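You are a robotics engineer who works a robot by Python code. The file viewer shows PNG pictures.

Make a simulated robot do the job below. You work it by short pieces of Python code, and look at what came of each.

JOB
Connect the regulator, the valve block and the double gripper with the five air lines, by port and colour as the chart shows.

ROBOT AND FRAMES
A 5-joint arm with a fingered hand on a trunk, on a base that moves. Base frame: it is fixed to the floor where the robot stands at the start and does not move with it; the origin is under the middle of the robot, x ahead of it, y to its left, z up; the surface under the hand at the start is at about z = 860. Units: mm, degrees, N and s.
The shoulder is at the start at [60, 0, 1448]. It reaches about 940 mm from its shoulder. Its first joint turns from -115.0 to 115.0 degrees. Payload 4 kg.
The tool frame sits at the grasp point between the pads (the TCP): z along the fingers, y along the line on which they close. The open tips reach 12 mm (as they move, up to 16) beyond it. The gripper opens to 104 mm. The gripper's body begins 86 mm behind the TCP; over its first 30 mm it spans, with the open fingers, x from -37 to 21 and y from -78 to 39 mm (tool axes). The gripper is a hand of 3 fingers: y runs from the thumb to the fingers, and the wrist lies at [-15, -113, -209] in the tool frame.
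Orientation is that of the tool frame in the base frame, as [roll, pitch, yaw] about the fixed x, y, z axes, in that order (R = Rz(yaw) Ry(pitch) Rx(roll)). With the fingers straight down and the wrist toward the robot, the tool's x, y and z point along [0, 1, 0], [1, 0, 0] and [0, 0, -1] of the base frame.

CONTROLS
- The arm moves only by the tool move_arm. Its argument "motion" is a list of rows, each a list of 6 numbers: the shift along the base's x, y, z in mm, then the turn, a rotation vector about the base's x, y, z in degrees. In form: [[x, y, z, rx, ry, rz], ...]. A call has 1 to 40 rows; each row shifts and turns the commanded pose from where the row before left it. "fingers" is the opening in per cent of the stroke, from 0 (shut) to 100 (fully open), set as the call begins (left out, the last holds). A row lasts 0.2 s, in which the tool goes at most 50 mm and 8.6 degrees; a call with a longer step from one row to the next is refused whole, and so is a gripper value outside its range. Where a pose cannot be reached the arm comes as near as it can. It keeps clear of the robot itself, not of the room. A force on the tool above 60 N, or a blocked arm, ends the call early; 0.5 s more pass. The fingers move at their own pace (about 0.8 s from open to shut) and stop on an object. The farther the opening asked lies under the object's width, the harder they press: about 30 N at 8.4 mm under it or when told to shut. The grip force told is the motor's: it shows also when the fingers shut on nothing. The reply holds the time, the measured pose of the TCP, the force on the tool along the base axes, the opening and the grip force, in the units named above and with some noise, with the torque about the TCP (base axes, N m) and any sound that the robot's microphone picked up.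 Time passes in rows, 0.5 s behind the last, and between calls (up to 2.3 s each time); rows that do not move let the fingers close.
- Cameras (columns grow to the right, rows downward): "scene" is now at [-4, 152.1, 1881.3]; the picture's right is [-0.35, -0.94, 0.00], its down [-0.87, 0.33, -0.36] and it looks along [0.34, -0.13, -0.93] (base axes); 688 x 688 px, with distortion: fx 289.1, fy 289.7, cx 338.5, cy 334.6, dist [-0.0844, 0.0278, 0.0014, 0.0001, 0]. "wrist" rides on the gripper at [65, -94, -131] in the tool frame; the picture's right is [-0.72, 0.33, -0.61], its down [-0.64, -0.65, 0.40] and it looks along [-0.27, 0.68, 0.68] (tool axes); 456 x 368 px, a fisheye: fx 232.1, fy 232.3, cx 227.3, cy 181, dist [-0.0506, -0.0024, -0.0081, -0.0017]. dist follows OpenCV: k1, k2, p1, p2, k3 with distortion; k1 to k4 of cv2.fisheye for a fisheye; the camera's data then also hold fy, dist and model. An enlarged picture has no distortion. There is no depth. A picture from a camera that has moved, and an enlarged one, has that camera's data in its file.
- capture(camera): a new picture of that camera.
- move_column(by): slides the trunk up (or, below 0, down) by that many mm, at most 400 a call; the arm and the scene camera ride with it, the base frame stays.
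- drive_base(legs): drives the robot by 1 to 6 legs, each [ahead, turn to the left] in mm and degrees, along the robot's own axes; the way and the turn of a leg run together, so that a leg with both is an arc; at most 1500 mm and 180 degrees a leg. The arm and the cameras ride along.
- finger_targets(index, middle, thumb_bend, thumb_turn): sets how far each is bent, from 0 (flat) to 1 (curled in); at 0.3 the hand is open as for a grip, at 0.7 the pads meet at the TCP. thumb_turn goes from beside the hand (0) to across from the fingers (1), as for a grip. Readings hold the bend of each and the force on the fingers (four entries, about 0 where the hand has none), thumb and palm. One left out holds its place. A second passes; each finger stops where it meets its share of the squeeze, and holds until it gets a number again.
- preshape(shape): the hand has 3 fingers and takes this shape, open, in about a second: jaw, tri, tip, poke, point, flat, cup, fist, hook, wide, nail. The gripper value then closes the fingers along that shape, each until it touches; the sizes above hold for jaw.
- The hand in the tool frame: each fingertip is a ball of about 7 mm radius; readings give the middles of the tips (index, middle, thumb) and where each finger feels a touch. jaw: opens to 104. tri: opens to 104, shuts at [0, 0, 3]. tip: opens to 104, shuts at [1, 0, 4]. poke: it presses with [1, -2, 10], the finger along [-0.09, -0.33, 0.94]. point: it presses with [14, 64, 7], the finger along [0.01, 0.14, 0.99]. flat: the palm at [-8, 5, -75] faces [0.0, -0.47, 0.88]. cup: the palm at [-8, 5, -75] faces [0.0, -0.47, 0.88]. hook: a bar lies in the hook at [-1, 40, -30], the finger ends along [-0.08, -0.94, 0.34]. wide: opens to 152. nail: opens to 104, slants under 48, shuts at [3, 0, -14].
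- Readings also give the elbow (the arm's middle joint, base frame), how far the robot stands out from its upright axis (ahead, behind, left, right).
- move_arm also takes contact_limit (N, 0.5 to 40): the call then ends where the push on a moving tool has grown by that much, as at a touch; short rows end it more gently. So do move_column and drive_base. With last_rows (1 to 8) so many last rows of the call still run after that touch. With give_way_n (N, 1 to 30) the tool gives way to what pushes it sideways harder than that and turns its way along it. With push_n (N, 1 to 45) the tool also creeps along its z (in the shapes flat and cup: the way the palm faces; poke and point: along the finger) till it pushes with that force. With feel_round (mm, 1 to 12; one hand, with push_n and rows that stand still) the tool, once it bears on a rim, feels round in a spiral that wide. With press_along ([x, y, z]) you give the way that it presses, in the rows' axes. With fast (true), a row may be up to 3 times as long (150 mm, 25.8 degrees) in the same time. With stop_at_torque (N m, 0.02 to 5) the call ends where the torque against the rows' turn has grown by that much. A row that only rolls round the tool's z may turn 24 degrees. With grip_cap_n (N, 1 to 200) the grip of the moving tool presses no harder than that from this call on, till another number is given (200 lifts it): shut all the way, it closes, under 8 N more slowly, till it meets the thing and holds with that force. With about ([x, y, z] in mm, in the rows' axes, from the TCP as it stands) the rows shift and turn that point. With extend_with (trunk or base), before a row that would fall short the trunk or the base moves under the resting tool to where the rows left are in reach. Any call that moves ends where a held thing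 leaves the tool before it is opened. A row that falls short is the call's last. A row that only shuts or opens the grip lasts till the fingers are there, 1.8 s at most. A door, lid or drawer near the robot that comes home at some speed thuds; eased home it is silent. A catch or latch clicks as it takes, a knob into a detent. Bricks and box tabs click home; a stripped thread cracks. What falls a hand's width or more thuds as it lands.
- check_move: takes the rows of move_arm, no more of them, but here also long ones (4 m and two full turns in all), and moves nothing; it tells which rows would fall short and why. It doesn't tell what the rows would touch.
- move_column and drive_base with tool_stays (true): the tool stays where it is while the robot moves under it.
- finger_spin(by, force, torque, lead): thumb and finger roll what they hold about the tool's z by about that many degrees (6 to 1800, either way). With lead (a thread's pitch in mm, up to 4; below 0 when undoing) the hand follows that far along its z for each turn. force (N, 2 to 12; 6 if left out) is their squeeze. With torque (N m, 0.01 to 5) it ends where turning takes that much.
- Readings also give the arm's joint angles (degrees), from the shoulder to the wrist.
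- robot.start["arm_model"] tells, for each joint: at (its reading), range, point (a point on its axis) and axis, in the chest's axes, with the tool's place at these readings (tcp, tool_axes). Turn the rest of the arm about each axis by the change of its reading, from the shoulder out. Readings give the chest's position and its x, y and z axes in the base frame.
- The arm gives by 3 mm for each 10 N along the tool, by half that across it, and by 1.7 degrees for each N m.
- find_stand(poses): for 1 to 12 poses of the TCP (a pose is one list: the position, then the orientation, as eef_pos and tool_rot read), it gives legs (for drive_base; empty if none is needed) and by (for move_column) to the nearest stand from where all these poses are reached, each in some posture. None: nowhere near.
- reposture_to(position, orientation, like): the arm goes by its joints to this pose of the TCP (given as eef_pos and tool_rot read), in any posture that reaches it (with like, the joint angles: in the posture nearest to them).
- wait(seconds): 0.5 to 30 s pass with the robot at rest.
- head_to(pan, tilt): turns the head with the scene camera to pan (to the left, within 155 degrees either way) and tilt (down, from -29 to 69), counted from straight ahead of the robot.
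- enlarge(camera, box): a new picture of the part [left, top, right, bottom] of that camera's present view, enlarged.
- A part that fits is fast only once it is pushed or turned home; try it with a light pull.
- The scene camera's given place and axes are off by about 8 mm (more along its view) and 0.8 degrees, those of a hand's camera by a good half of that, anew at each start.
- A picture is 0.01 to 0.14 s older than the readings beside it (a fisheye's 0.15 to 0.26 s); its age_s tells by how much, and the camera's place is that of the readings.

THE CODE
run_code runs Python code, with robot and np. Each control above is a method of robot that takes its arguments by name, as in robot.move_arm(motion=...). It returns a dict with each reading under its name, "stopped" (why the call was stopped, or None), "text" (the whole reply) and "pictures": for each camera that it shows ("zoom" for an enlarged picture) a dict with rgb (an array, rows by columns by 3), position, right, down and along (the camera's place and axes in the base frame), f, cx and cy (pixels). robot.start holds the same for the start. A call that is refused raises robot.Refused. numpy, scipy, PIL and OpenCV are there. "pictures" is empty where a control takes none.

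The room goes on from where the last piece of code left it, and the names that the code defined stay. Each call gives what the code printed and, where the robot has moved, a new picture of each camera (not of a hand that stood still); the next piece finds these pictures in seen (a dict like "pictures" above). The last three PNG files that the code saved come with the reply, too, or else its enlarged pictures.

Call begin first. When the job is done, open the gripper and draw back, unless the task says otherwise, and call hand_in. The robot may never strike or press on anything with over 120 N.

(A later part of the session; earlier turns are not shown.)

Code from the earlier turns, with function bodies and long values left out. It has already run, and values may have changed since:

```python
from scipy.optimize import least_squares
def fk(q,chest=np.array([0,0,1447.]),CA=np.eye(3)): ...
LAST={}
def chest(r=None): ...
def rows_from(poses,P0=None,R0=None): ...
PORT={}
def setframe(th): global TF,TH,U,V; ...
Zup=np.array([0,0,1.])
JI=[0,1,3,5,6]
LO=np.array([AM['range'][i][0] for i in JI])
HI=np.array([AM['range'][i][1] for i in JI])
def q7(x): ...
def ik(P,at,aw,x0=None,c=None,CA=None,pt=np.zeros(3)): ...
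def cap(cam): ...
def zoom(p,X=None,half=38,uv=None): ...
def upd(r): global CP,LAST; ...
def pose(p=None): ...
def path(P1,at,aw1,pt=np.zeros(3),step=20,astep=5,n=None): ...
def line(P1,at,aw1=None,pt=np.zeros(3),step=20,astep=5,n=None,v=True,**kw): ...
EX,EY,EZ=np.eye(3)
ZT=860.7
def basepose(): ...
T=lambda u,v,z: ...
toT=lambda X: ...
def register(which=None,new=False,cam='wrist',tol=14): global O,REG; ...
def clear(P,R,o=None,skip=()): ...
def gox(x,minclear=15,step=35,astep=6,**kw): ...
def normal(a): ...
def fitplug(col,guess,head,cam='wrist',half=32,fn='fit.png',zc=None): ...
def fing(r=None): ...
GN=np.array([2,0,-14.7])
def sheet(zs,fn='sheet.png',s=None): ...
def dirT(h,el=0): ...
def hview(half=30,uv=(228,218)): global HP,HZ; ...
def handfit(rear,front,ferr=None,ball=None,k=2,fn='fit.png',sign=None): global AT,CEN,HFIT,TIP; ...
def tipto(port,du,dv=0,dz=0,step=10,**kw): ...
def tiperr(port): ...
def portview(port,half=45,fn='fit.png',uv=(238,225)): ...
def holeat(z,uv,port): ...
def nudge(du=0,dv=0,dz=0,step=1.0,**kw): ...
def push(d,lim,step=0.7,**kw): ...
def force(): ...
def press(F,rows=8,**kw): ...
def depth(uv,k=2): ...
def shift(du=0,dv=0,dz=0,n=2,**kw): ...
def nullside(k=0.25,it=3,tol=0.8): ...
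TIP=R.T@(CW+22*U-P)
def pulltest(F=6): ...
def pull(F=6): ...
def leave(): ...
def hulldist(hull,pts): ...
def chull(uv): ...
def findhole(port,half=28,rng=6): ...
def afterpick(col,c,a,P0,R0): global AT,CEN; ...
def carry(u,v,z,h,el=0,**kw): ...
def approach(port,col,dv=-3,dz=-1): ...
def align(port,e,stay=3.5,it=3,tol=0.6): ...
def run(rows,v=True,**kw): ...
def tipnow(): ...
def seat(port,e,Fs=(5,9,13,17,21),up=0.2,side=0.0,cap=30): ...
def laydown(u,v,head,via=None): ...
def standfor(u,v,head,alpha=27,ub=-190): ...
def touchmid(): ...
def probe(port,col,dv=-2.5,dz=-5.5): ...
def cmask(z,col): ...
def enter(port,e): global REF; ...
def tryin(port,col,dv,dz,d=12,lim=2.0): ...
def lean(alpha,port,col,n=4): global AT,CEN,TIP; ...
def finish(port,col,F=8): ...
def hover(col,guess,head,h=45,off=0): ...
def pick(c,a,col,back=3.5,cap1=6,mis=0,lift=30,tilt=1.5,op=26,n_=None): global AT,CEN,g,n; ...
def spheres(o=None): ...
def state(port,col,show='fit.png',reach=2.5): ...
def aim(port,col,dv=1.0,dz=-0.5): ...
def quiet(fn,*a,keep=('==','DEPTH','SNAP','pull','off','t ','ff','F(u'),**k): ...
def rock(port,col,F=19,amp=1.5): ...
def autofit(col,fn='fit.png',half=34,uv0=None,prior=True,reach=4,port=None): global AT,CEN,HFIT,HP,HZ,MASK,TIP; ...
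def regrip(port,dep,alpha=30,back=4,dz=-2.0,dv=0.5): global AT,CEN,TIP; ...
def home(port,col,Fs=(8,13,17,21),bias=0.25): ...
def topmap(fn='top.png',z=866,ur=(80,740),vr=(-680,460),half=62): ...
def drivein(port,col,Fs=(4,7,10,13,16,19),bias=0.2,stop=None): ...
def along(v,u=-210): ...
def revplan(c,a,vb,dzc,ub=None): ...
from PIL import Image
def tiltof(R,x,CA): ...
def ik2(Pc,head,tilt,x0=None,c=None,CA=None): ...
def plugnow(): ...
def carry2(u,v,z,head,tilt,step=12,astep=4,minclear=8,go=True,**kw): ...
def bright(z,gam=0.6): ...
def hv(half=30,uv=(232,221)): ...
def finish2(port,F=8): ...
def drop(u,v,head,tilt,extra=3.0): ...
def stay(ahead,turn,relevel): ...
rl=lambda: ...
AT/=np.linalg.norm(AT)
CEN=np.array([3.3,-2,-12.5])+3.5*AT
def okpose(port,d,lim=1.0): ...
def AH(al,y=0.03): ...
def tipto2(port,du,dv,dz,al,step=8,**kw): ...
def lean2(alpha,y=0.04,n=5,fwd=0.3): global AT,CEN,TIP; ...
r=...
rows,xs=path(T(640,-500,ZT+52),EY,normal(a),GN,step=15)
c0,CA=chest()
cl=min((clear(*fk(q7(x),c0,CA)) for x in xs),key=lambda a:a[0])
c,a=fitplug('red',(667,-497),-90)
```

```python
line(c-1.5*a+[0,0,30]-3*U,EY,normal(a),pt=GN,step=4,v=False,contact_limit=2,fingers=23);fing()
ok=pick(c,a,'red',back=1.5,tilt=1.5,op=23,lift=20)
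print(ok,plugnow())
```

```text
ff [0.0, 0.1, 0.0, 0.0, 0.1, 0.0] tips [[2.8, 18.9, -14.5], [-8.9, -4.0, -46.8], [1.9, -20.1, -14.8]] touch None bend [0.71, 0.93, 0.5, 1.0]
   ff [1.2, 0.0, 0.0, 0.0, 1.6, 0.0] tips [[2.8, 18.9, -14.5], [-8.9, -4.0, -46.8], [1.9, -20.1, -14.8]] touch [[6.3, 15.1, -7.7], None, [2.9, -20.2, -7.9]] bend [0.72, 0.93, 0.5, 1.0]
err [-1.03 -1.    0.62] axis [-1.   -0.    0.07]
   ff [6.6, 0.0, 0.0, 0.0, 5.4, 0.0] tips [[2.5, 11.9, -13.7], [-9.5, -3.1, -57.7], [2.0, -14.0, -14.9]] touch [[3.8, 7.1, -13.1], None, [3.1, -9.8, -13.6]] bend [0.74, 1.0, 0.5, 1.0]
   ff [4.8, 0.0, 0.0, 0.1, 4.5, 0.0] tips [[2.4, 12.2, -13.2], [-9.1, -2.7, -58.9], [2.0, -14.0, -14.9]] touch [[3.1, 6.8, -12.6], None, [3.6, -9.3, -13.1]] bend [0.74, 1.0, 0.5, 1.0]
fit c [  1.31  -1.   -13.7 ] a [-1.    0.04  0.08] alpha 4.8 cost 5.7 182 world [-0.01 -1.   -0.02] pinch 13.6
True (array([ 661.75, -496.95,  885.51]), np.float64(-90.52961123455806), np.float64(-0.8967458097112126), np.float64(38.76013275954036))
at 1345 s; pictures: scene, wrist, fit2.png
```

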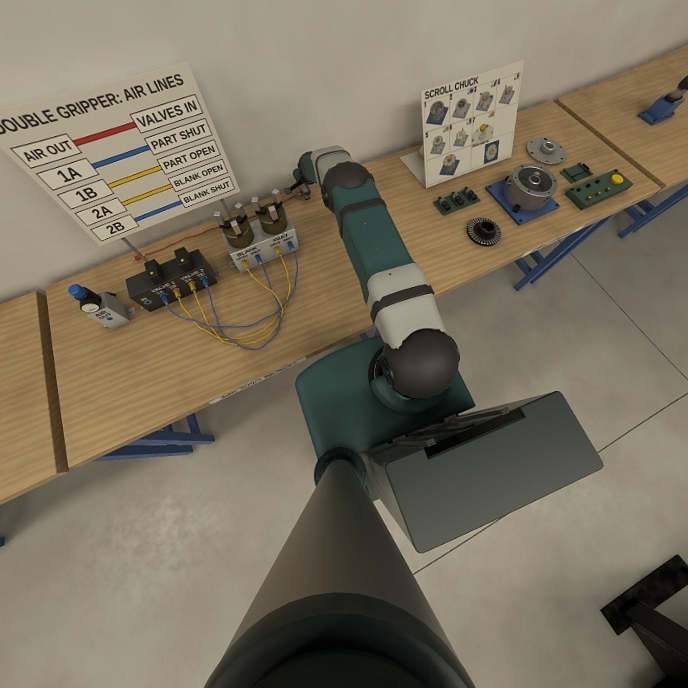

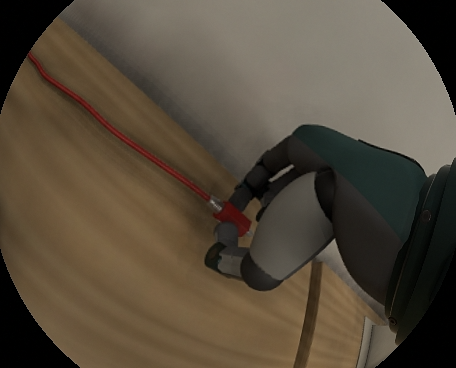

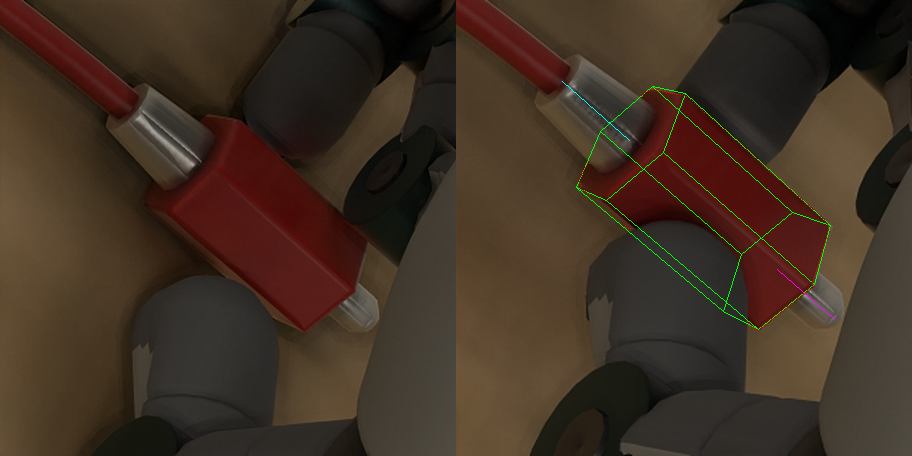

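```python
def ik3(Pc,tilt,roll,x0=None,c=None,CA=None):
    if c is None: c,CA=chest()
    x0=np.array(LAST['joint angles'])[JI] if x0 is None else np.array(x0,float);x0=np.clip(x0,LO+.6,HI-.6)
    def f(x):
        p,R=fk(q7(x),c,CA);return np.r_[p+R@CEN-Pc,3*(x[4]-roll),3*(tiltof(R,x,CA)-tilt)]
    s=least_squares(f,x0,bounds=(LO+.5,HI-.5));return s.x,np.linalg.norm(s.fun)
def carry3(u,v,z,tilt,roll,step=12,astep=3,minclear=8,skip=(),**kw):
    t0,h0,e0,k0=plugnow();r0=LAST['joint angles'][6];c,CA=chest();t1=np.array([u,v,z],float)
    n=int(max(1,np.ceil(max(np.linalg.norm(t1-t0)/step,abs(roll-r0)/astep,abs(tilt-k0)/astep))))
    x,e=ik3(T(*t0),k0,r0);ps=[fk(q7(x),c,CA)]
    for i in range(1,n+1):
        s=i/n;x,e=ik3(T(*(t0+(t1-t0)*s)),k0+(tilt-k0)*s,r0+(roll-r0)*s,x)
        if e>.5: raise Exception(f'IK3 {i}/{n} {e:.1f} {x}')
        ps.append(fk(q7(x),c,CA))
    cl=min((clear(*p,skip=skip) for p in ps[1:]),key=lambda a:a[0]);P,R=ps[-1]
    print('x',x.round(1),'axis',((R@AT)@TF).round(2),'clear',cl)
    if cl[0]<minclear: raise Exception(f'clearance {cl}')
    r=run(rows_from(ps[1:],*ps[0]),v=False,**kw);print('   F',(np.array(r['contact_force'])@TF).round(1),'ff',r['finger forces'][:5])
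    if r['stopped']: raise Exception(r['stopped'])
    return r
carry3(645,-560,ZT+70,45,-20,minclear=3,skip=('table',))
carry3(630,-570,1060,70,-55)
carry3(620,-560,1200,88,-75)
upd(robot.wait(seconds=.5));autofit('red',fn='fit.png')
```

```text
x [  5.8  69.4  61.5   4.1 -20. ] axis [ 0.09 -0.98  0.16] clear (13.3, 'wall', 5)
   F [-0.6  1.3 -0.8] ff [4.7, 0.0, 0.0, 0.2, 4.5]
x [  5.3  51.7  88.2 -30.  -55. ] axis [ 0.23 -0.65  0.73] clear (32.2, 'wall', 5)
   F [ 0.   0.4 -0.4] ff [4.5, 0.1, 0.0, 0.1, 4.3]
x [  4.   39.7  98.1 -45.8 -75. ] axis [ 0.07 -0.29  0.95] clear (66.3, 'wall', 5)
   F [-0.6  0.5 -0.3] ff [4.6, 0.0, 0.1, 0.0, 4.4]
fit c [  0.89  -0.5  -13.05] a [-1.    0.03  0.09] alpha 5.1 cost 5.2 173 world [ 0.07 -0.31  0.95] pinch 13.7
at 1353 s; pictures: scene, wrist, fit.png
```

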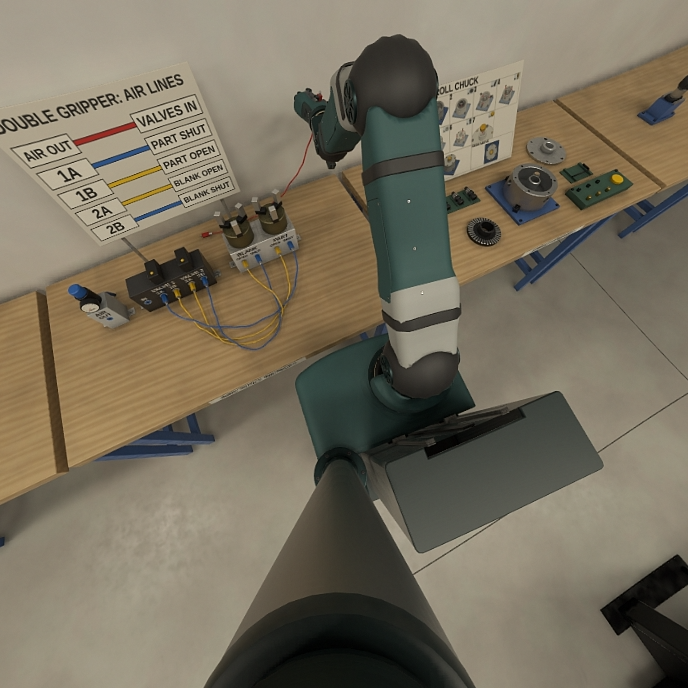

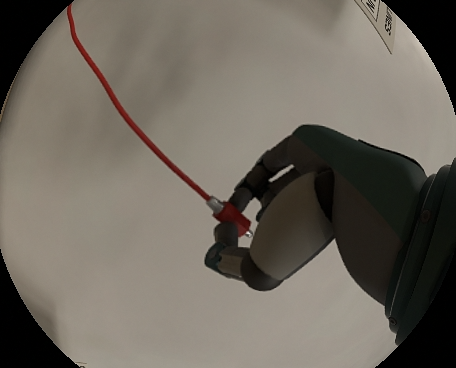

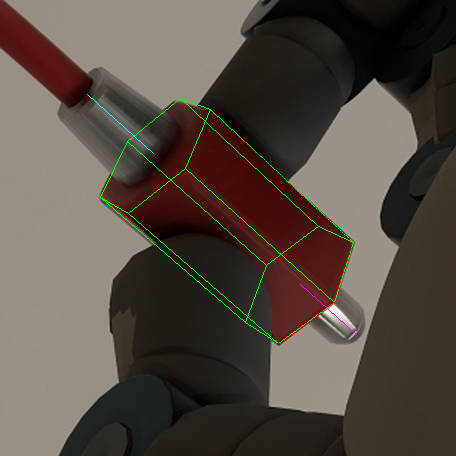

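```python
for i in range(2):
    r=upd(robot.move_column(by=100));print(r['stopped'],plugnow()[0],r['finger forces'][:5])
carry3(610,-555,1450,92,-86,step=8)
upd(robot.wait(seconds=.5))
S=cap('scene');z1=zoom(S,T(620,-450,950),half=70)
autofit('red',fn='fit.png');Image.fromarray(z1['rgb']).save('z.png')
```

```text
None [ 620.36 -560.55 1299.64] [4.6, 0.1, 0.1, 0.1, 4.3]
None [ 621.87 -560.35 1400.42] [4.6, 0.1, 0.0, 0.0, 4.3]
x [  3.4  34.3 101.3 -47.7 -86. ] axis [ 0.04 -0.1   0.99] clear (82.1, 'wall', 3)
   F [-0.4  0.3 -0.4] ff [4.6, 0.0, 0.0, 0.0, 4.2]
fit c [  0.72  -0.33 -12.82] a [-1.    0.03  0.08] alpha 4.5 cost 4.6 180 world [ 0.03 -0.1   0.99] pinch 14.1
at 1360 s; pictures: scene, wrist, fit.png, z.png
```

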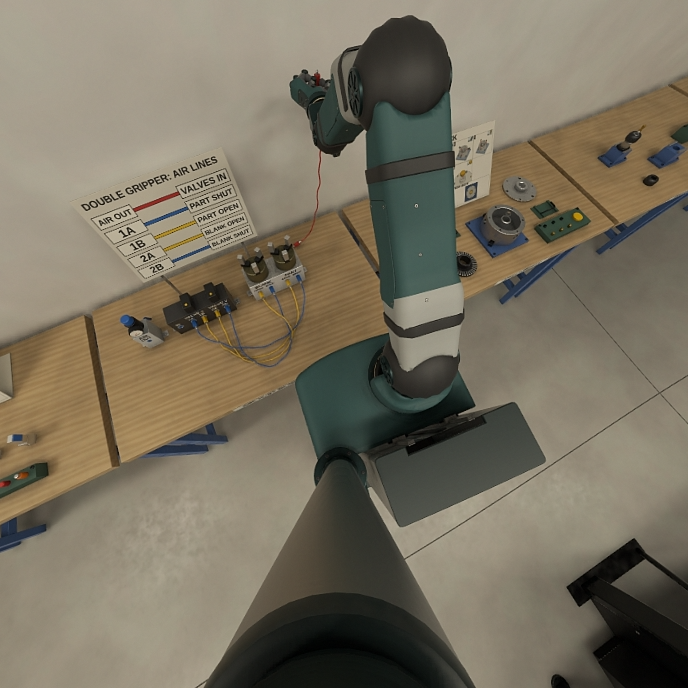

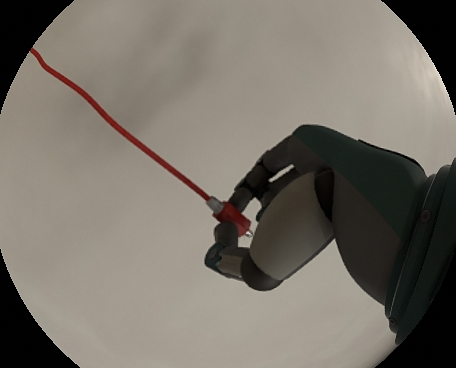

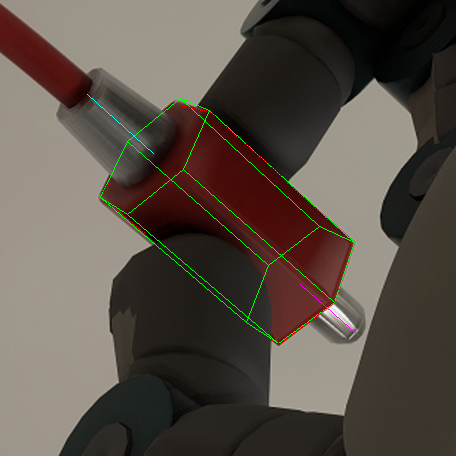

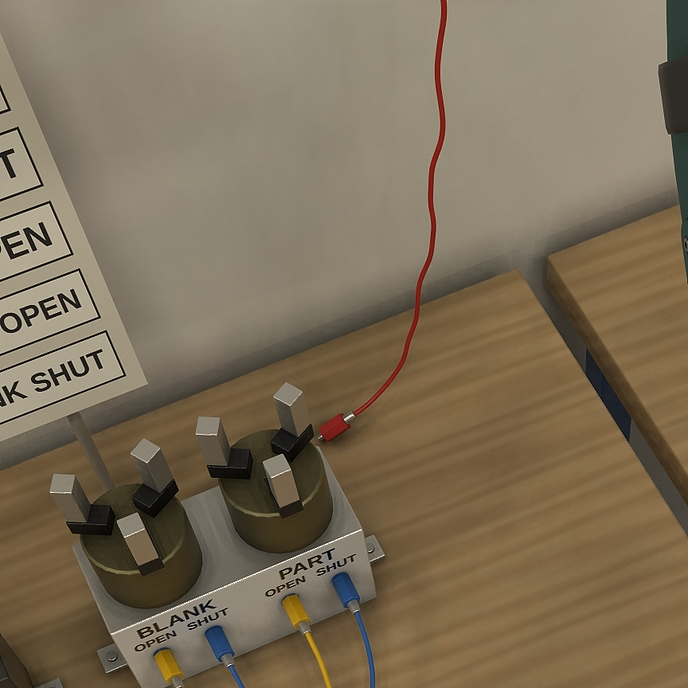

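```python
carry3(590,-570,1490,92,-90,step=5)
carry3(570,-570,1540,92,-90,step=4)
upd(robot.wait(seconds=2))
carry3(430,-540,1680,95,-90,step=8)
upd(robot.wait(seconds=2));print(LAST['joint angles']);autofit('red',fn='fit.png')
```

```text
x [  4.8  28.3 104.2 -44.5 -90. ] axis [ 0.04 -0.03  1.  ] clear (93.9, 'wall', 3)
   F [0.2 1.3 0.6] ff [4.6, 0.0, 0.0, 0.1, 4.2]
x [  5.1  20.9 106.3 -39.1 -90. ] axis [ 0.04 -0.03  1.  ] clear (113.3, 'wall', 3)
   F [ 0.3  0.3 -0.6] ff [4.6, 0.0, 0.0, 0.0, 4.2]
x [  4.9 -10.8 121.9 -26.1 -90. ] axis [-0.01 -0.02  1.  ] clear (137.8, 'wall', 3)
   F [ 0.2 -0.4 -0.4] ff [4.5, 0.0, 0.0, 0.1, 4.1]
[5.0, -10.9, 0.0, 121.3, 0.0, -25.2, -89.8]
fit c [  0.53  -0.35 -12.43] a [-0.99  0.05  0.12] alpha 6.6 cost 3.7 174 world [ 0.04 -0.03  1.  ] pinch 14.5
at 1377 s; pictures: scene, wrist, fit.png
```

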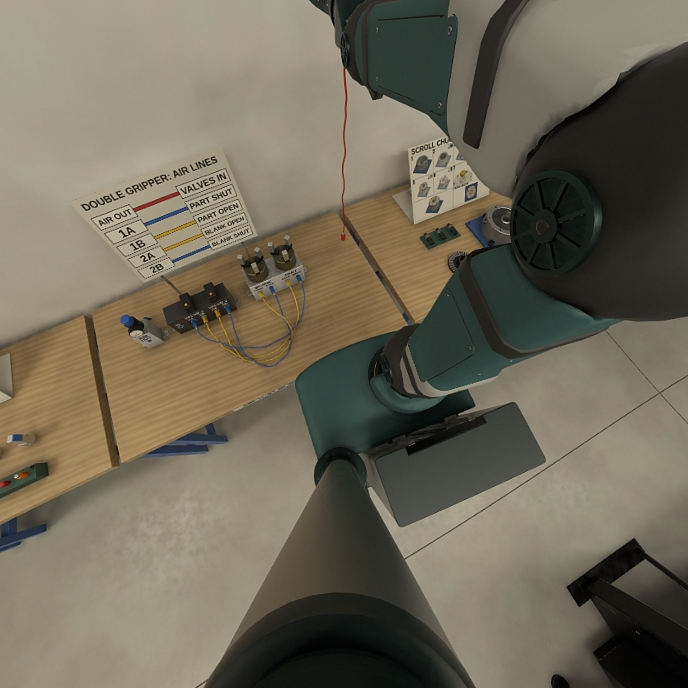

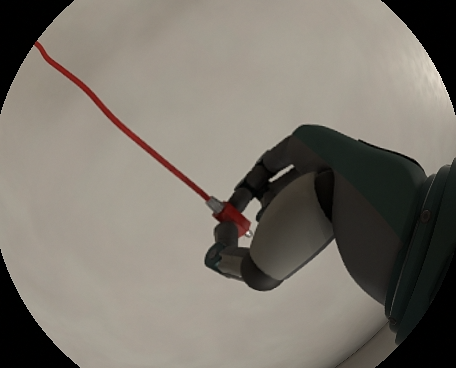

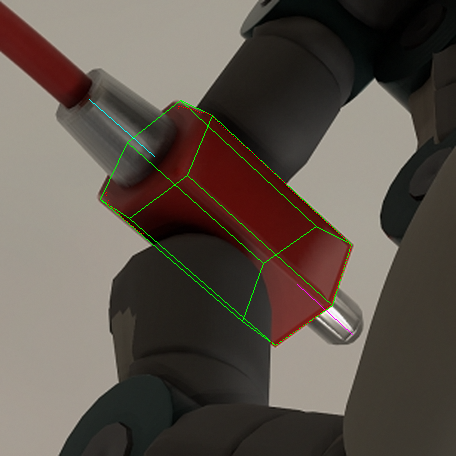

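```python
def swing(d,step=3):
    x=np.array(LAST['joint angles'])[JI];x[0]+=d;return gox(x,step=28,astep=step,v=False)
r=upd(robot.drive_base(legs=[[-52,0]]));print(r['stopped'],np.round(basepose(),1),plugnow()[0])
for d in (16,32,32):
    swing(d)
    r=upd(robot.drive_base(legs=[[0,32]]));print(r['stopped'],np.round(basepose(),1),plugnow()[0].round(),r['finger forces'][:5])
    assert not r['stopped'] and r['finger forces'][0]>2
print(LAST['joint angles'])
autofit('red',fn='fit.png')
```

```text
None [-207.4 -392.4   -6.5] [ 376.34 -533.71 1683.92]
None [-209.4 -392.4   25.5] [ 388. -349. 1682.] [4.3, 0.0, 0.1, 0.1, 3.8]
None [-209.3 -392.3   57.4] [ 368. -327. 1680.] [5.4, 0.0, 0.0, 0.0, 5.0]
None [-209.4 -392.3   89.7] [ 334. -315. 1681.] [4.9, 0.0, 0.0, 0.0, 4.5]
[85.0, -10.9, 0.0, 121.7, 0.0, -25.8, -90.2]
fit c [  1.03  -0.86 -11.09] a [-0.99  0.05  0.13] alpha 7.6 cost 6.9 166 world [ 0.05 -0.03  1.  ] pinch 14.7
at 1396 s; pictures: scene, wrist, fit.png
```

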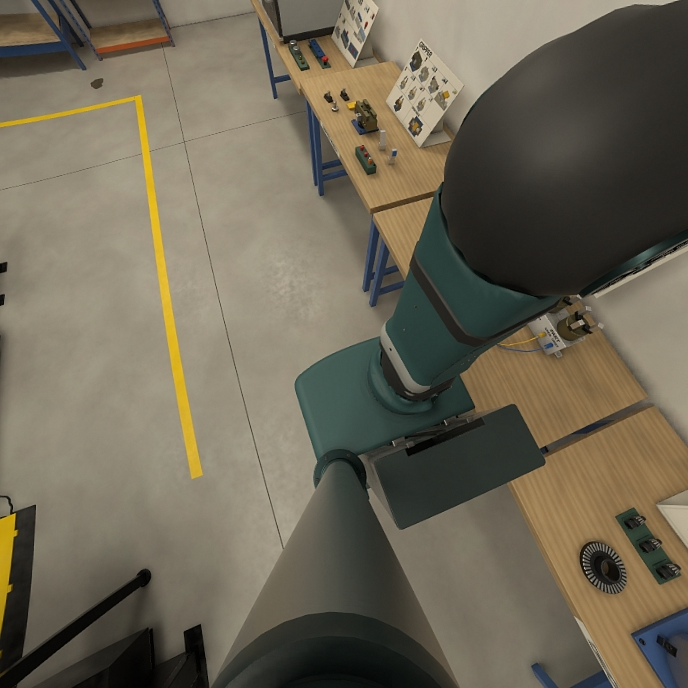

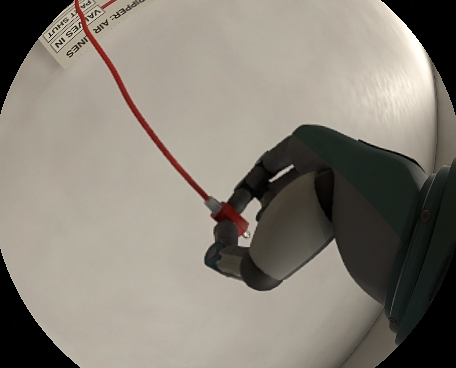

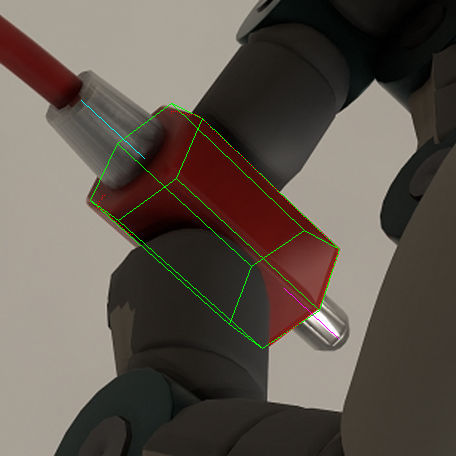

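```python
r=upd(robot.drive_base(legs=[[0,10]]));swing(10)
r=upd(robot.drive_base(legs=[[600,0]]));print(r['stopped'],np.round(basepose(),1),plugnow()[0].round(),r['finger forces'][:5])
assert not r['stopped'] and r['finger forces'][0]>2
carry3(305,100,1530,92,-90,step=14)
upd(robot.wait(seconds=.5));autofit('red',fn='fit.png')
```

```text
None [-310.2  200.9   99.7] [ 224.  278. 1678.] [4.8, 0.0, 0.0, 0.0, 4.9]
x [111.4  15.6 115.7 -43.4 -90. ] axis [ 0.09 -0.06  0.99] clear (273.5, 'chart', 3)
   F [0.4 1.  0. ] ff [5.2, 0.0, 0.0, 0.0, 5.4]
fit c [  1.49  -0.64 -10.43] a [-0.99  0.1   0.09] alpha 5.1 cost 5.2 146 world [0.1 0.  1. ] pinch 11.8
at 1413 s; pictures: scene, wrist, fit.png
```

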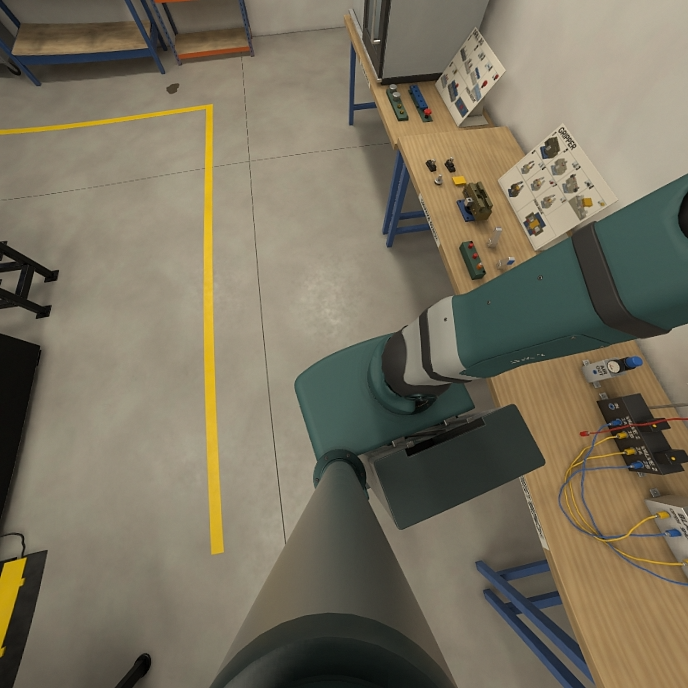

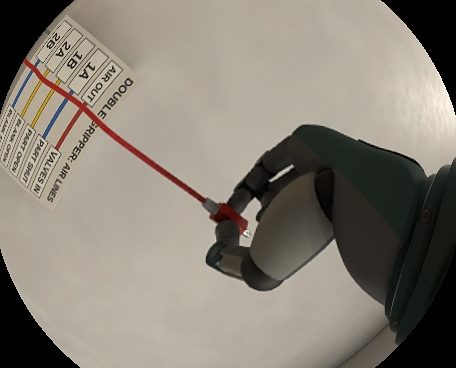

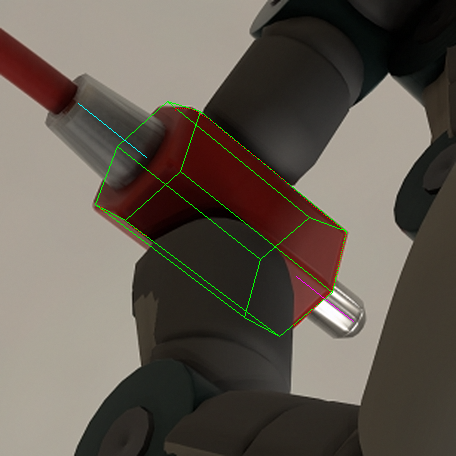

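```python
carry3(300,110,1495,92,-90,step=6)
carry3(255,190,1410,92,-90,step=14)
carry3(212,270,1310,88,-90,step=14)
carry3(225,355,1210,82,-90,step=14)
carry3(295,395,1110,72,-85,step=14)
carry3(355,350,1010,55,-65,step=14)
print(plugnow());upd(robot.wait(seconds=.5));autofit('red',fn='fit.png');topmap()
```

```text
x [110.7  18.3 118.9 -49.1 -90. ] axis [0.1 0.  1. ] clear (272.2, 'chart', 3)
   F [ 0.3 -0.1 -0.7] ff [5.3, 0.1, 0.0, 0.0, 5.0]
x [103.8  23.3 131.8 -67.1 -90. ] axis [0.1  0.02 1.  ] clear (277.5, 'chart', 3)
   F [-0.4 -0.8 -0.3] ff [5.4, 0.0, 0.0, 0.0, 5.0]
x [ 95.5  35.6 137.9 -81.5 -90. ] axis [0.16 0.03 0.99] clear (334.2, 'chart', 3)
   F [ 0.3 -0.6  0. ] ff [5.4, 0.0, 0.0, 0.1, 4.8]
x [ 86.8  51.2 128.  -81.1 -90. ] axis [0.25 0.08 0.96] clear (284.9, 'table', 18)
   F [ 0.5  0.7 -0.5] ff [5.9, 0.0, 0.0, 0.0, 6.0]
x [ 84.8  64.4 105.8 -62.2 -85. ] axis [0.43 0.05 0.9 ] clear (211.1, 'table', 18)
   F [-0.4  0.3 -1.3] ff [5.5, 0.0, 0.1, 0.0, 5.5]
x [ 90.5  75.9  81.1 -32.  -65. ] axis [ 0.68 -0.29  0.67] clear (134.2, 'knob', 9)
   F [ 0.1  0.2 -0.5] ff [4.8, 0.1, 0.1, 0.0, 5.2]
(array([ 356.49,  349.84, 1011.54]), np.float64(-23.38454853867269), np.float64(42.12137885600003), np.float64(55.0681580622367))
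fit c [ 1.94 -0.94 -9.38] a [-1.   -0.02 -0.07] alpha -4.2 cost 7.2 164 world [ 0.52 -0.32  0.79] pinch 12.2
at 1431 s; pictures: scene, wrist, fit.png, top.png
```

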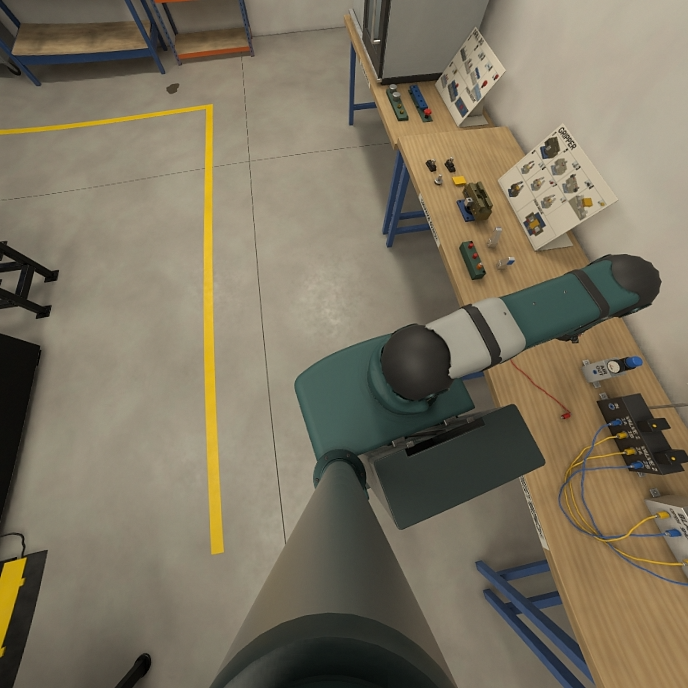

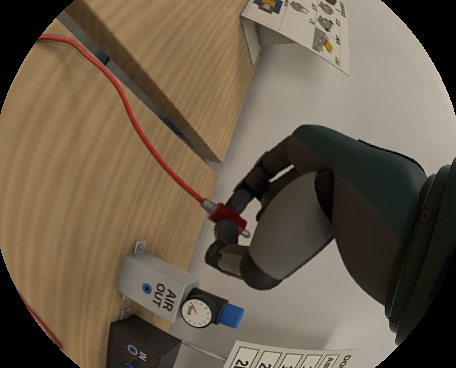

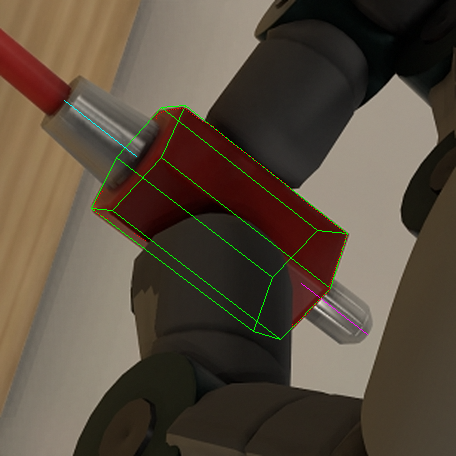

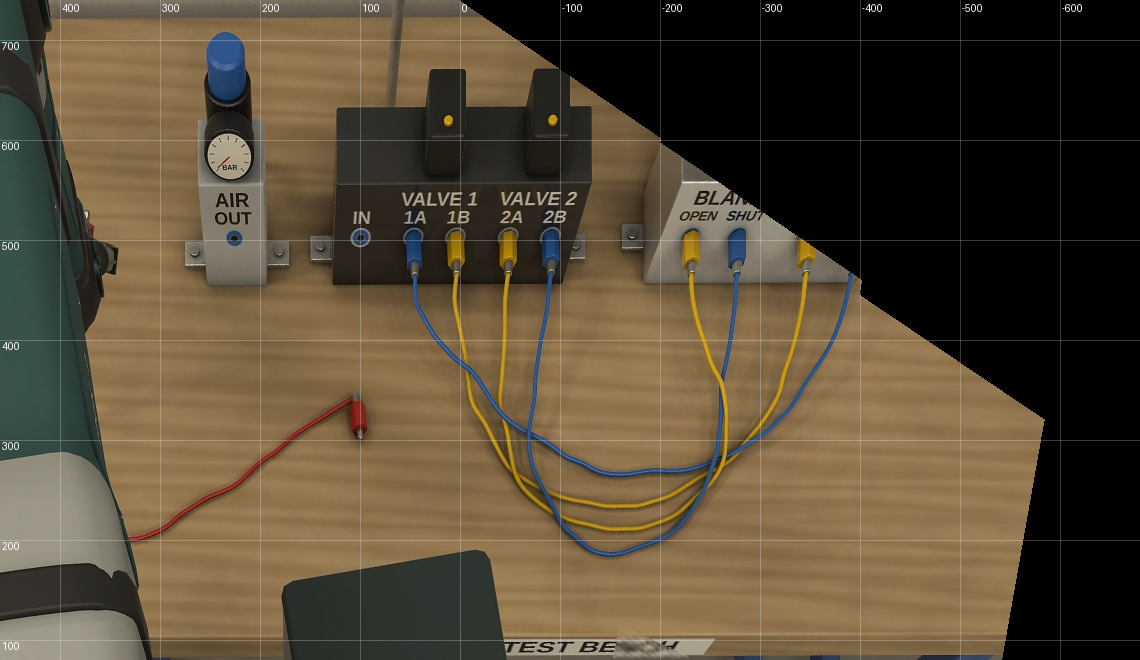

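```python
carry3(365,285,1000,45,-40,step=12)
r=upd(robot.move_column(by=-90));print(plugnow())
n=dirT(32);n=n*np.cos(np.radians(1))+Zup*np.sin(np.radians(1))
line(T(368,250,ZT+30),EY,n,pt=GN,step=8,astep=4,v=False);fing()
r=line(T(368,245,ZT+10),EY,n,pt=GN,step=1.5,v=False,contact_limit=3);fing()
run([[0]*6]*4,fingers=27,v=False)
P,R=pose();line(P+R@GN+[0,0,45],EY,None,pt=GN,step=10,v=False);upd(robot.wait(seconds=.5))
c,a=fitplug('red',(368,245),-58)
topmap()
```

```text
x [ 97.1  76.2  73.6 -14.8 -40. ] axis [ 0.45 -0.73  0.52] clear (72.4, 'knob', 6)
   F [ 0.1  0.2 -0.5] ff [6.0, 0.0, 0.0, 0.0, 5.8]
(array([362.61, 284.85, 907.93]), np.float64(-58.19858111636574), np.float64(31.07786485733174), np.float64(44.957947534327246))
   ff [6.2, 0.0, 0.1, 0.1, 5.9, 0.0] tips [[3.2, 10.0, -13.4], [-9.1, -2.7, -58.9], [3.6, -12.7, -15.0]] touch [[0.9, 6.1, -8.6], None, [2.7, -7.9, -10.3]] bend [0.74, 1.0, 0.5, 1.0]
t 1440.0 T [372.64 238.72 863.24] F [0.54 0.06 0.8 ] open 8.3 grip 6.4 STOP stopped in row 14: the force on the tool changed by as much as was ask
   ff [8.2, 0.1, 0.0, 0.0, 7.4, 0.0] tips [[2.6, 10.4, -14.1], [-9.1, -2.7, -58.9], [2.0, -12.6, -15.4]] touch [[1.8, 6.0, -10.2], None, [0.9, -7.5, -9.9]] bend [0.74, 1.0, 0.5, 1.0]
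red u,v,head [368.9  243.67 -73.9 ] rms 0.14
at 1444 s; pictures: scene, wrist, fit.png, top.png
```

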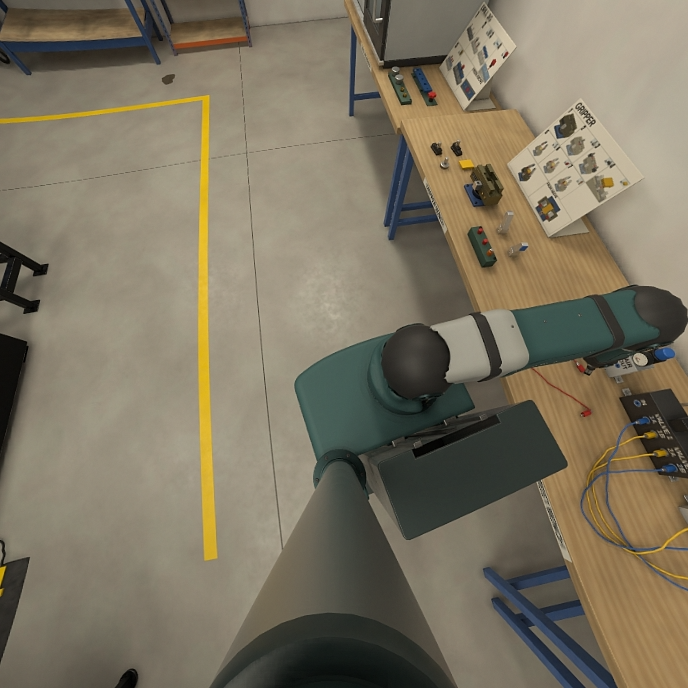

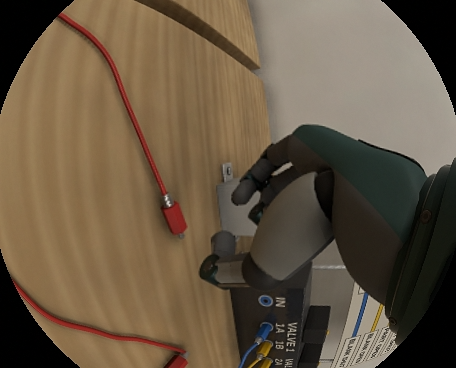

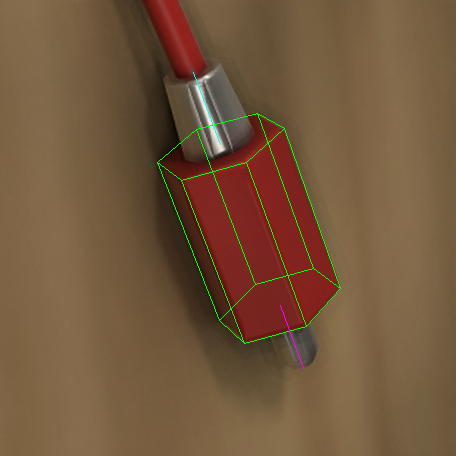

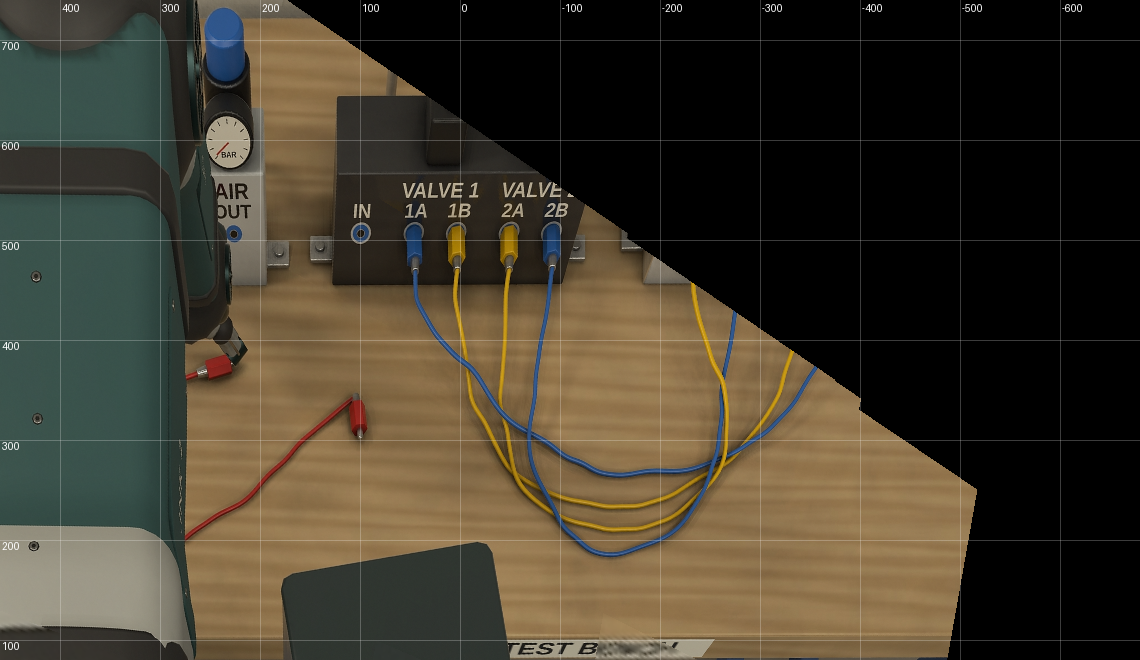

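```python
cA=toT(c)
S=cap('scene');W=cap('wrist');X=T(315,105,880)
sheet([zoom(S,X,half=25),zoom(W,X,half=45)],'fit.png',600)
```

```text
at 1444 s; pictures: fit.png
```

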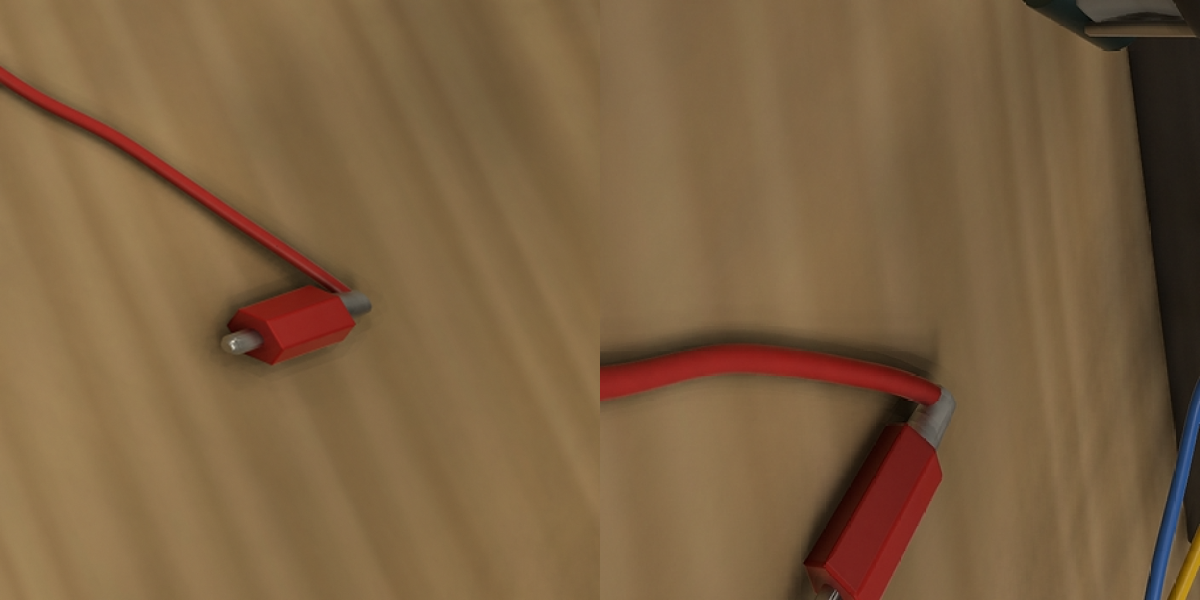

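```python
P,R=pose();line(P+R@GN-80*U+70*Zup,EY,None,pt=GN,step=20,v=False)
gox([85,54,116,-35,0],v=False);print(toT(pose()[0]))
u0,v0,h0=basepose();want=np.degrees(np.arctan2(368-v0,-222-u0));print(want,h0)
gox([70,54,116,-35,0],v=False)
r=upd(robot.drive_base(legs=[[0,float(want-h0)],[float(np.hypot(368-v0,-222-u0)),0]]));print(r['stopped'],np.round(basepose(),1))
gox([100,56,112,-35,0],v=False);upd(robot.wait(seconds=.5));print(toT(pose()[0]))
register(['AIR','IN'],new=True,tol=26);print(np.round(basepose(),1))
c,a=hover('red',cA[:2],-74,45)
```

```text
[193.14 411.92 973.06]
61.96826285176324 99.69453450773337
None [-222.1  368.6   61.8]
[254.27  85.7  972.34]
before [('AIR', [-1.5, -3.0]), ('IN', [-3.6, -2.9])]
shift [-3.64 -2.93  0.03] res [0.03 0.03]
[-216.9  370.6   61.8]
red u,v,head [370.88 247.53 -74.19] rms 0.53
alpha 29.0 clear (38.4, 'reg', 5)
at 1458 s; pictures: scene, wrist, fit.png
```

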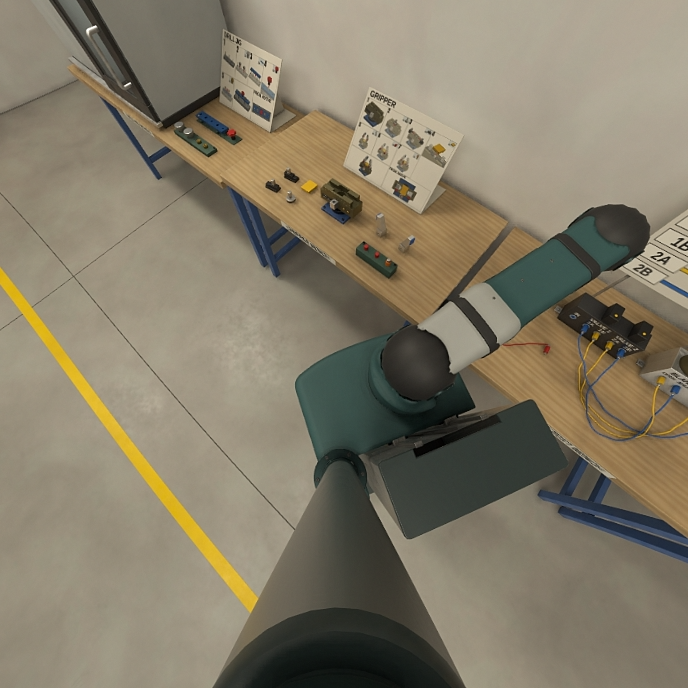

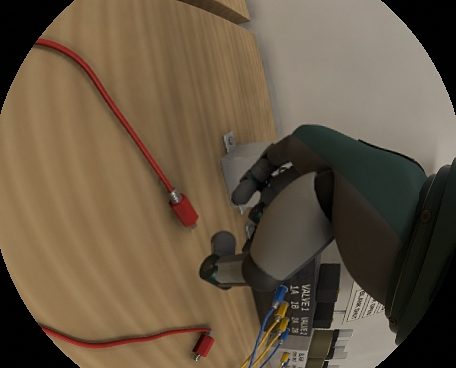

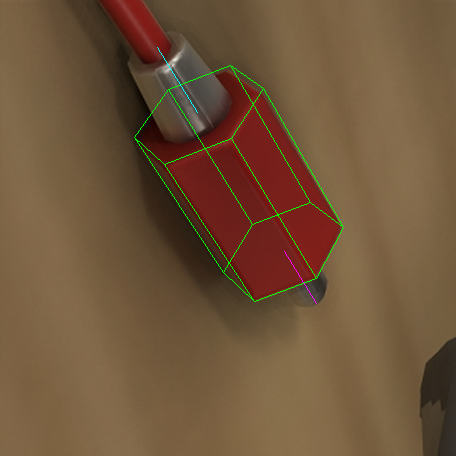

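```python
a=dirT(-75)
ok=pick(c,a,'red',back=4,tilt=1)
if ok:
    carry(335,215,908,-35);carry(385,227,915,0);upd(robot.wait(seconds=.5));fing()
    autofit('red',fn='fit.png')
    for d in (2,9):
        x,e=ik(PORT['AIR']+d*U,AT,U,pt=TIP);P,R=fk(q7(x),*chest());print(d,x.round(0),round(e,2),clear(P,R,10),clear(P,R,26,skip=('reg','knob')),clear(P,R,10,skip=('knob',)),R[:,1]@TF)
        s=spheres(10);X=toT(P+s[:,:3]@R.T);print(np.c_[X,s[:,3]][[5,6,7,8,9,10,11,12,13,14]].round(0))
```

```text
ff [1.3, 0.0, 0.0, 0.0, 3.2, 0.0] tips [[2.2, 19.5, -13.2], [-9.2, -3.8, -47.2], [2.0, -22.0, -15.5]] touch [[5.7, 15.9, -6.7], None, [8.1, -19.1, -7.9]] bend [0.71, 0.93, 0.5, 1.0]
err [ 2.54 -1.05  0.76] axis [-0.88  0.    0.48]
   ff [7.0, 0.0, 0.0, 0.0, 6.4, 0.0] tips [[3.3, 11.6, -13.3], [-8.3, -3.4, -57.9], [2.7, -14.4, -15.4]] touch [[4.2, 6.7, -11.8], None, [4.4, -9.6, -13.2]] bend [0.74, 1.0, 0.5, 1.0]
   ff [3.1, 0.1, 0.1, 0.0, 2.8, 0.0] tips [[2.7, 11.9, -13.2], [-9.1, -3.8, -55.5], [3.1, -15.1, -14.5]] touch [[4.0, 6.4, -11.6], None, [3.7, -8.8, -12.8]] bend [0.74, 0.98, 0.5, 1.0]
fit c [ -0.99  -1.01 -10.24] a [-0.89 -0.01  0.45] alpha 26.8 cost 1.5 175 world [ 0.25 -0.97  0.03] pinch 17.4
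   ff [2.5, 0.0, 0.0, 0.1, 2.6, 0.0] tips [[2.7, 11.9, -13.2], [-9.7, -4.5, -53.2], [3.1, -15.1, -14.5]] touch [[3.5, 7.1, -11.9], None, [2.4, -9.5, -12.0]] bend [0.74, 0.97, 0.5, 1.0]
fit c [ -0.37  -1.51 -10.01] a [-0.9  -0.02  0.45] alpha 26.5 cost 1.3 146 world [1.   0.   0.01] pinch 15.8
2 [  76.   75.   70.   14. -123.] 0.0 (10.8, 'knob', 9) (21.7, 'table', 3) (12.4, 'reg', 4) [-0.02  0.7  -0.72]
[[ 417.  276.  897.    9.]
 [ 438.  273.  915.    9.]
 [ 393.  287.  929.   10.]
 [ 422.  298.  939.   10.]
 [ 433.  211.  940.   11.]
 [ 421.  226.  960.   16.]
 [ 411.  243.  987.   22.]
 [ 404.  275.  984.   29.]
 [ 404.  295.  962.   29.]
 [ 405.  254. 1005.   29.]]
9 [  76.   76.   68.   15. -123.] 0.0 (3.8, 'knob', 9) (21.8, 'table', 3) (5.4, 'reg', 4) [-0.02  0.7  -0.72]
[[ 424.  276.  897.    9.]
 [ 445.  273.  915.    9.]
 [ 400.  287.  929.   10.]
 [ 429.  298.  939.   10.]
 [ 440.  211.  940.   11.]
 [ 428.  226.  960.   16.]
 [ 418.  243.  987.   22.]
 [ 411.  274.  984.   29.]
 [ 411.  295.  962.   29.]
 [ 412.  254. 1005.   29.]]
at 1472 s; pictures: scene, wrist, fit2.png, fit.png
```

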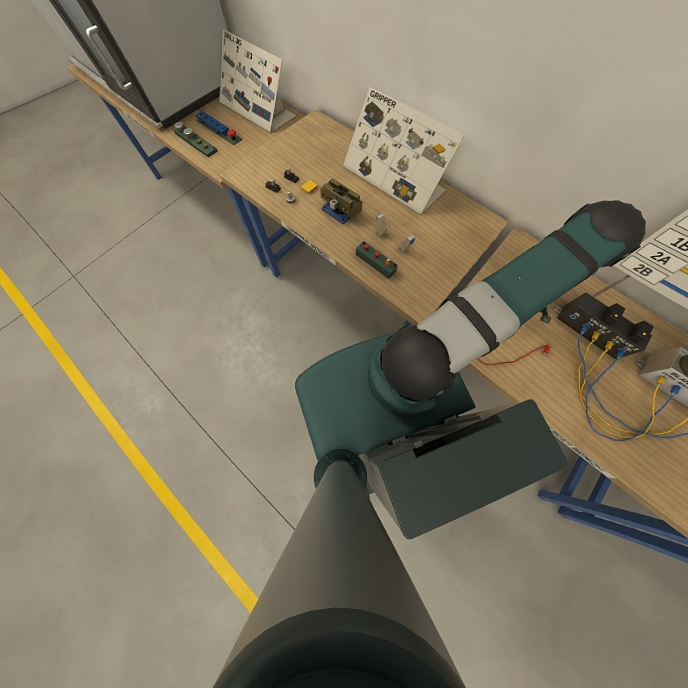

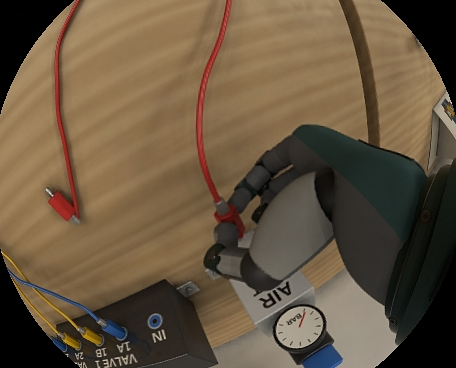

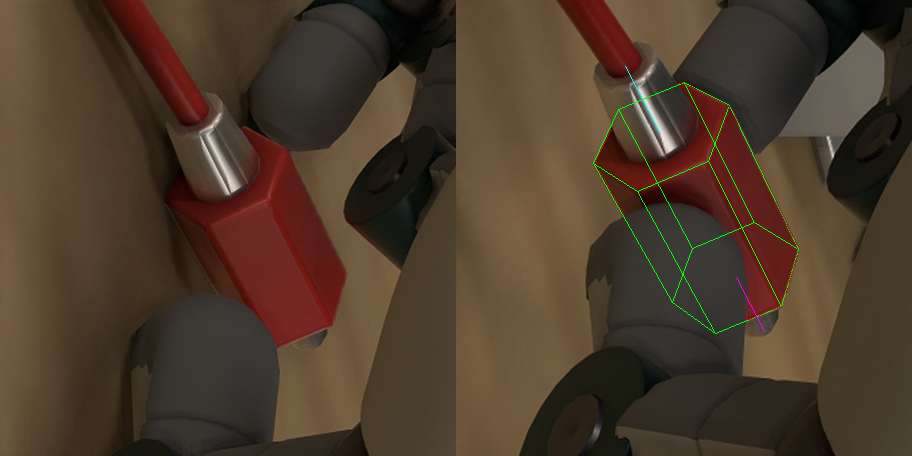

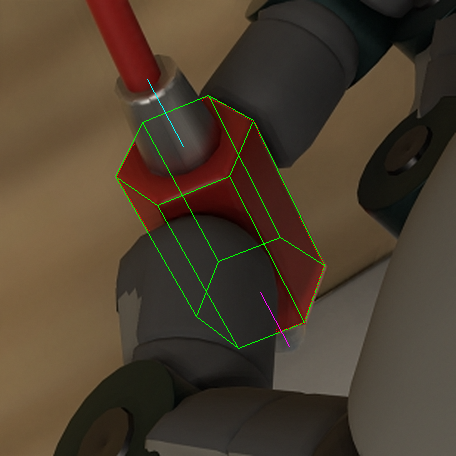

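```python
aim('AIR','red',dv=0.5,dz=-0.5);hv()
```

```text
seated q [  76.11   75.91   68.07   15.04 -122.69] 0.0 clear (3.8, 'knob', 9) y axis [-0.02  0.7  -0.72]
fit c [-0.63 -1.21 -9.57] a [-0.9  -0.03  0.43] alpha 25.6 cost 1.6 156 world [1.   0.   0.02] pinch 16.7
fit c [-0.48 -1.45 -9.79] a [-0.9  -0.02  0.44] alpha 25.8 cost 1.6 146 world [ 1.   -0.   -0.01] pinch 16.5
hole-model [0.8 2.2] score 30.0 hole-tip [ 2.43 -0.12  1.07]
t 1479.8 T [443.39 223.99 903.52] F [-0.48  0.13 -0.2 ] open 11.2 grip 3.4 STOP stopped in row 14: the force on the tool changed by as much as was ask
F(u,v,z) [-0.61 -0.47 -0.4 ] ff [3.1, 0.0, 0.1, 0.0, 3.2, 0.1]
fit c [ 0.13 -1.23 -9.48] a [-0.89 -0.03  0.46] alpha 27.3 cost 1.6 140 world [ 1.   -0.03 -0.02] pinch 14.9
hole-model [1.7 0.8] score 25.5 hole-tip [-3.67  0.18  1.67]
DEPTH 2.1 miss [0.01 0.25 0.03] axis [ 1.   -0.03 -0.02] tip u - face 3.7
at 1481 s; pictures: scene, wrist, fit.png, grid.png
```

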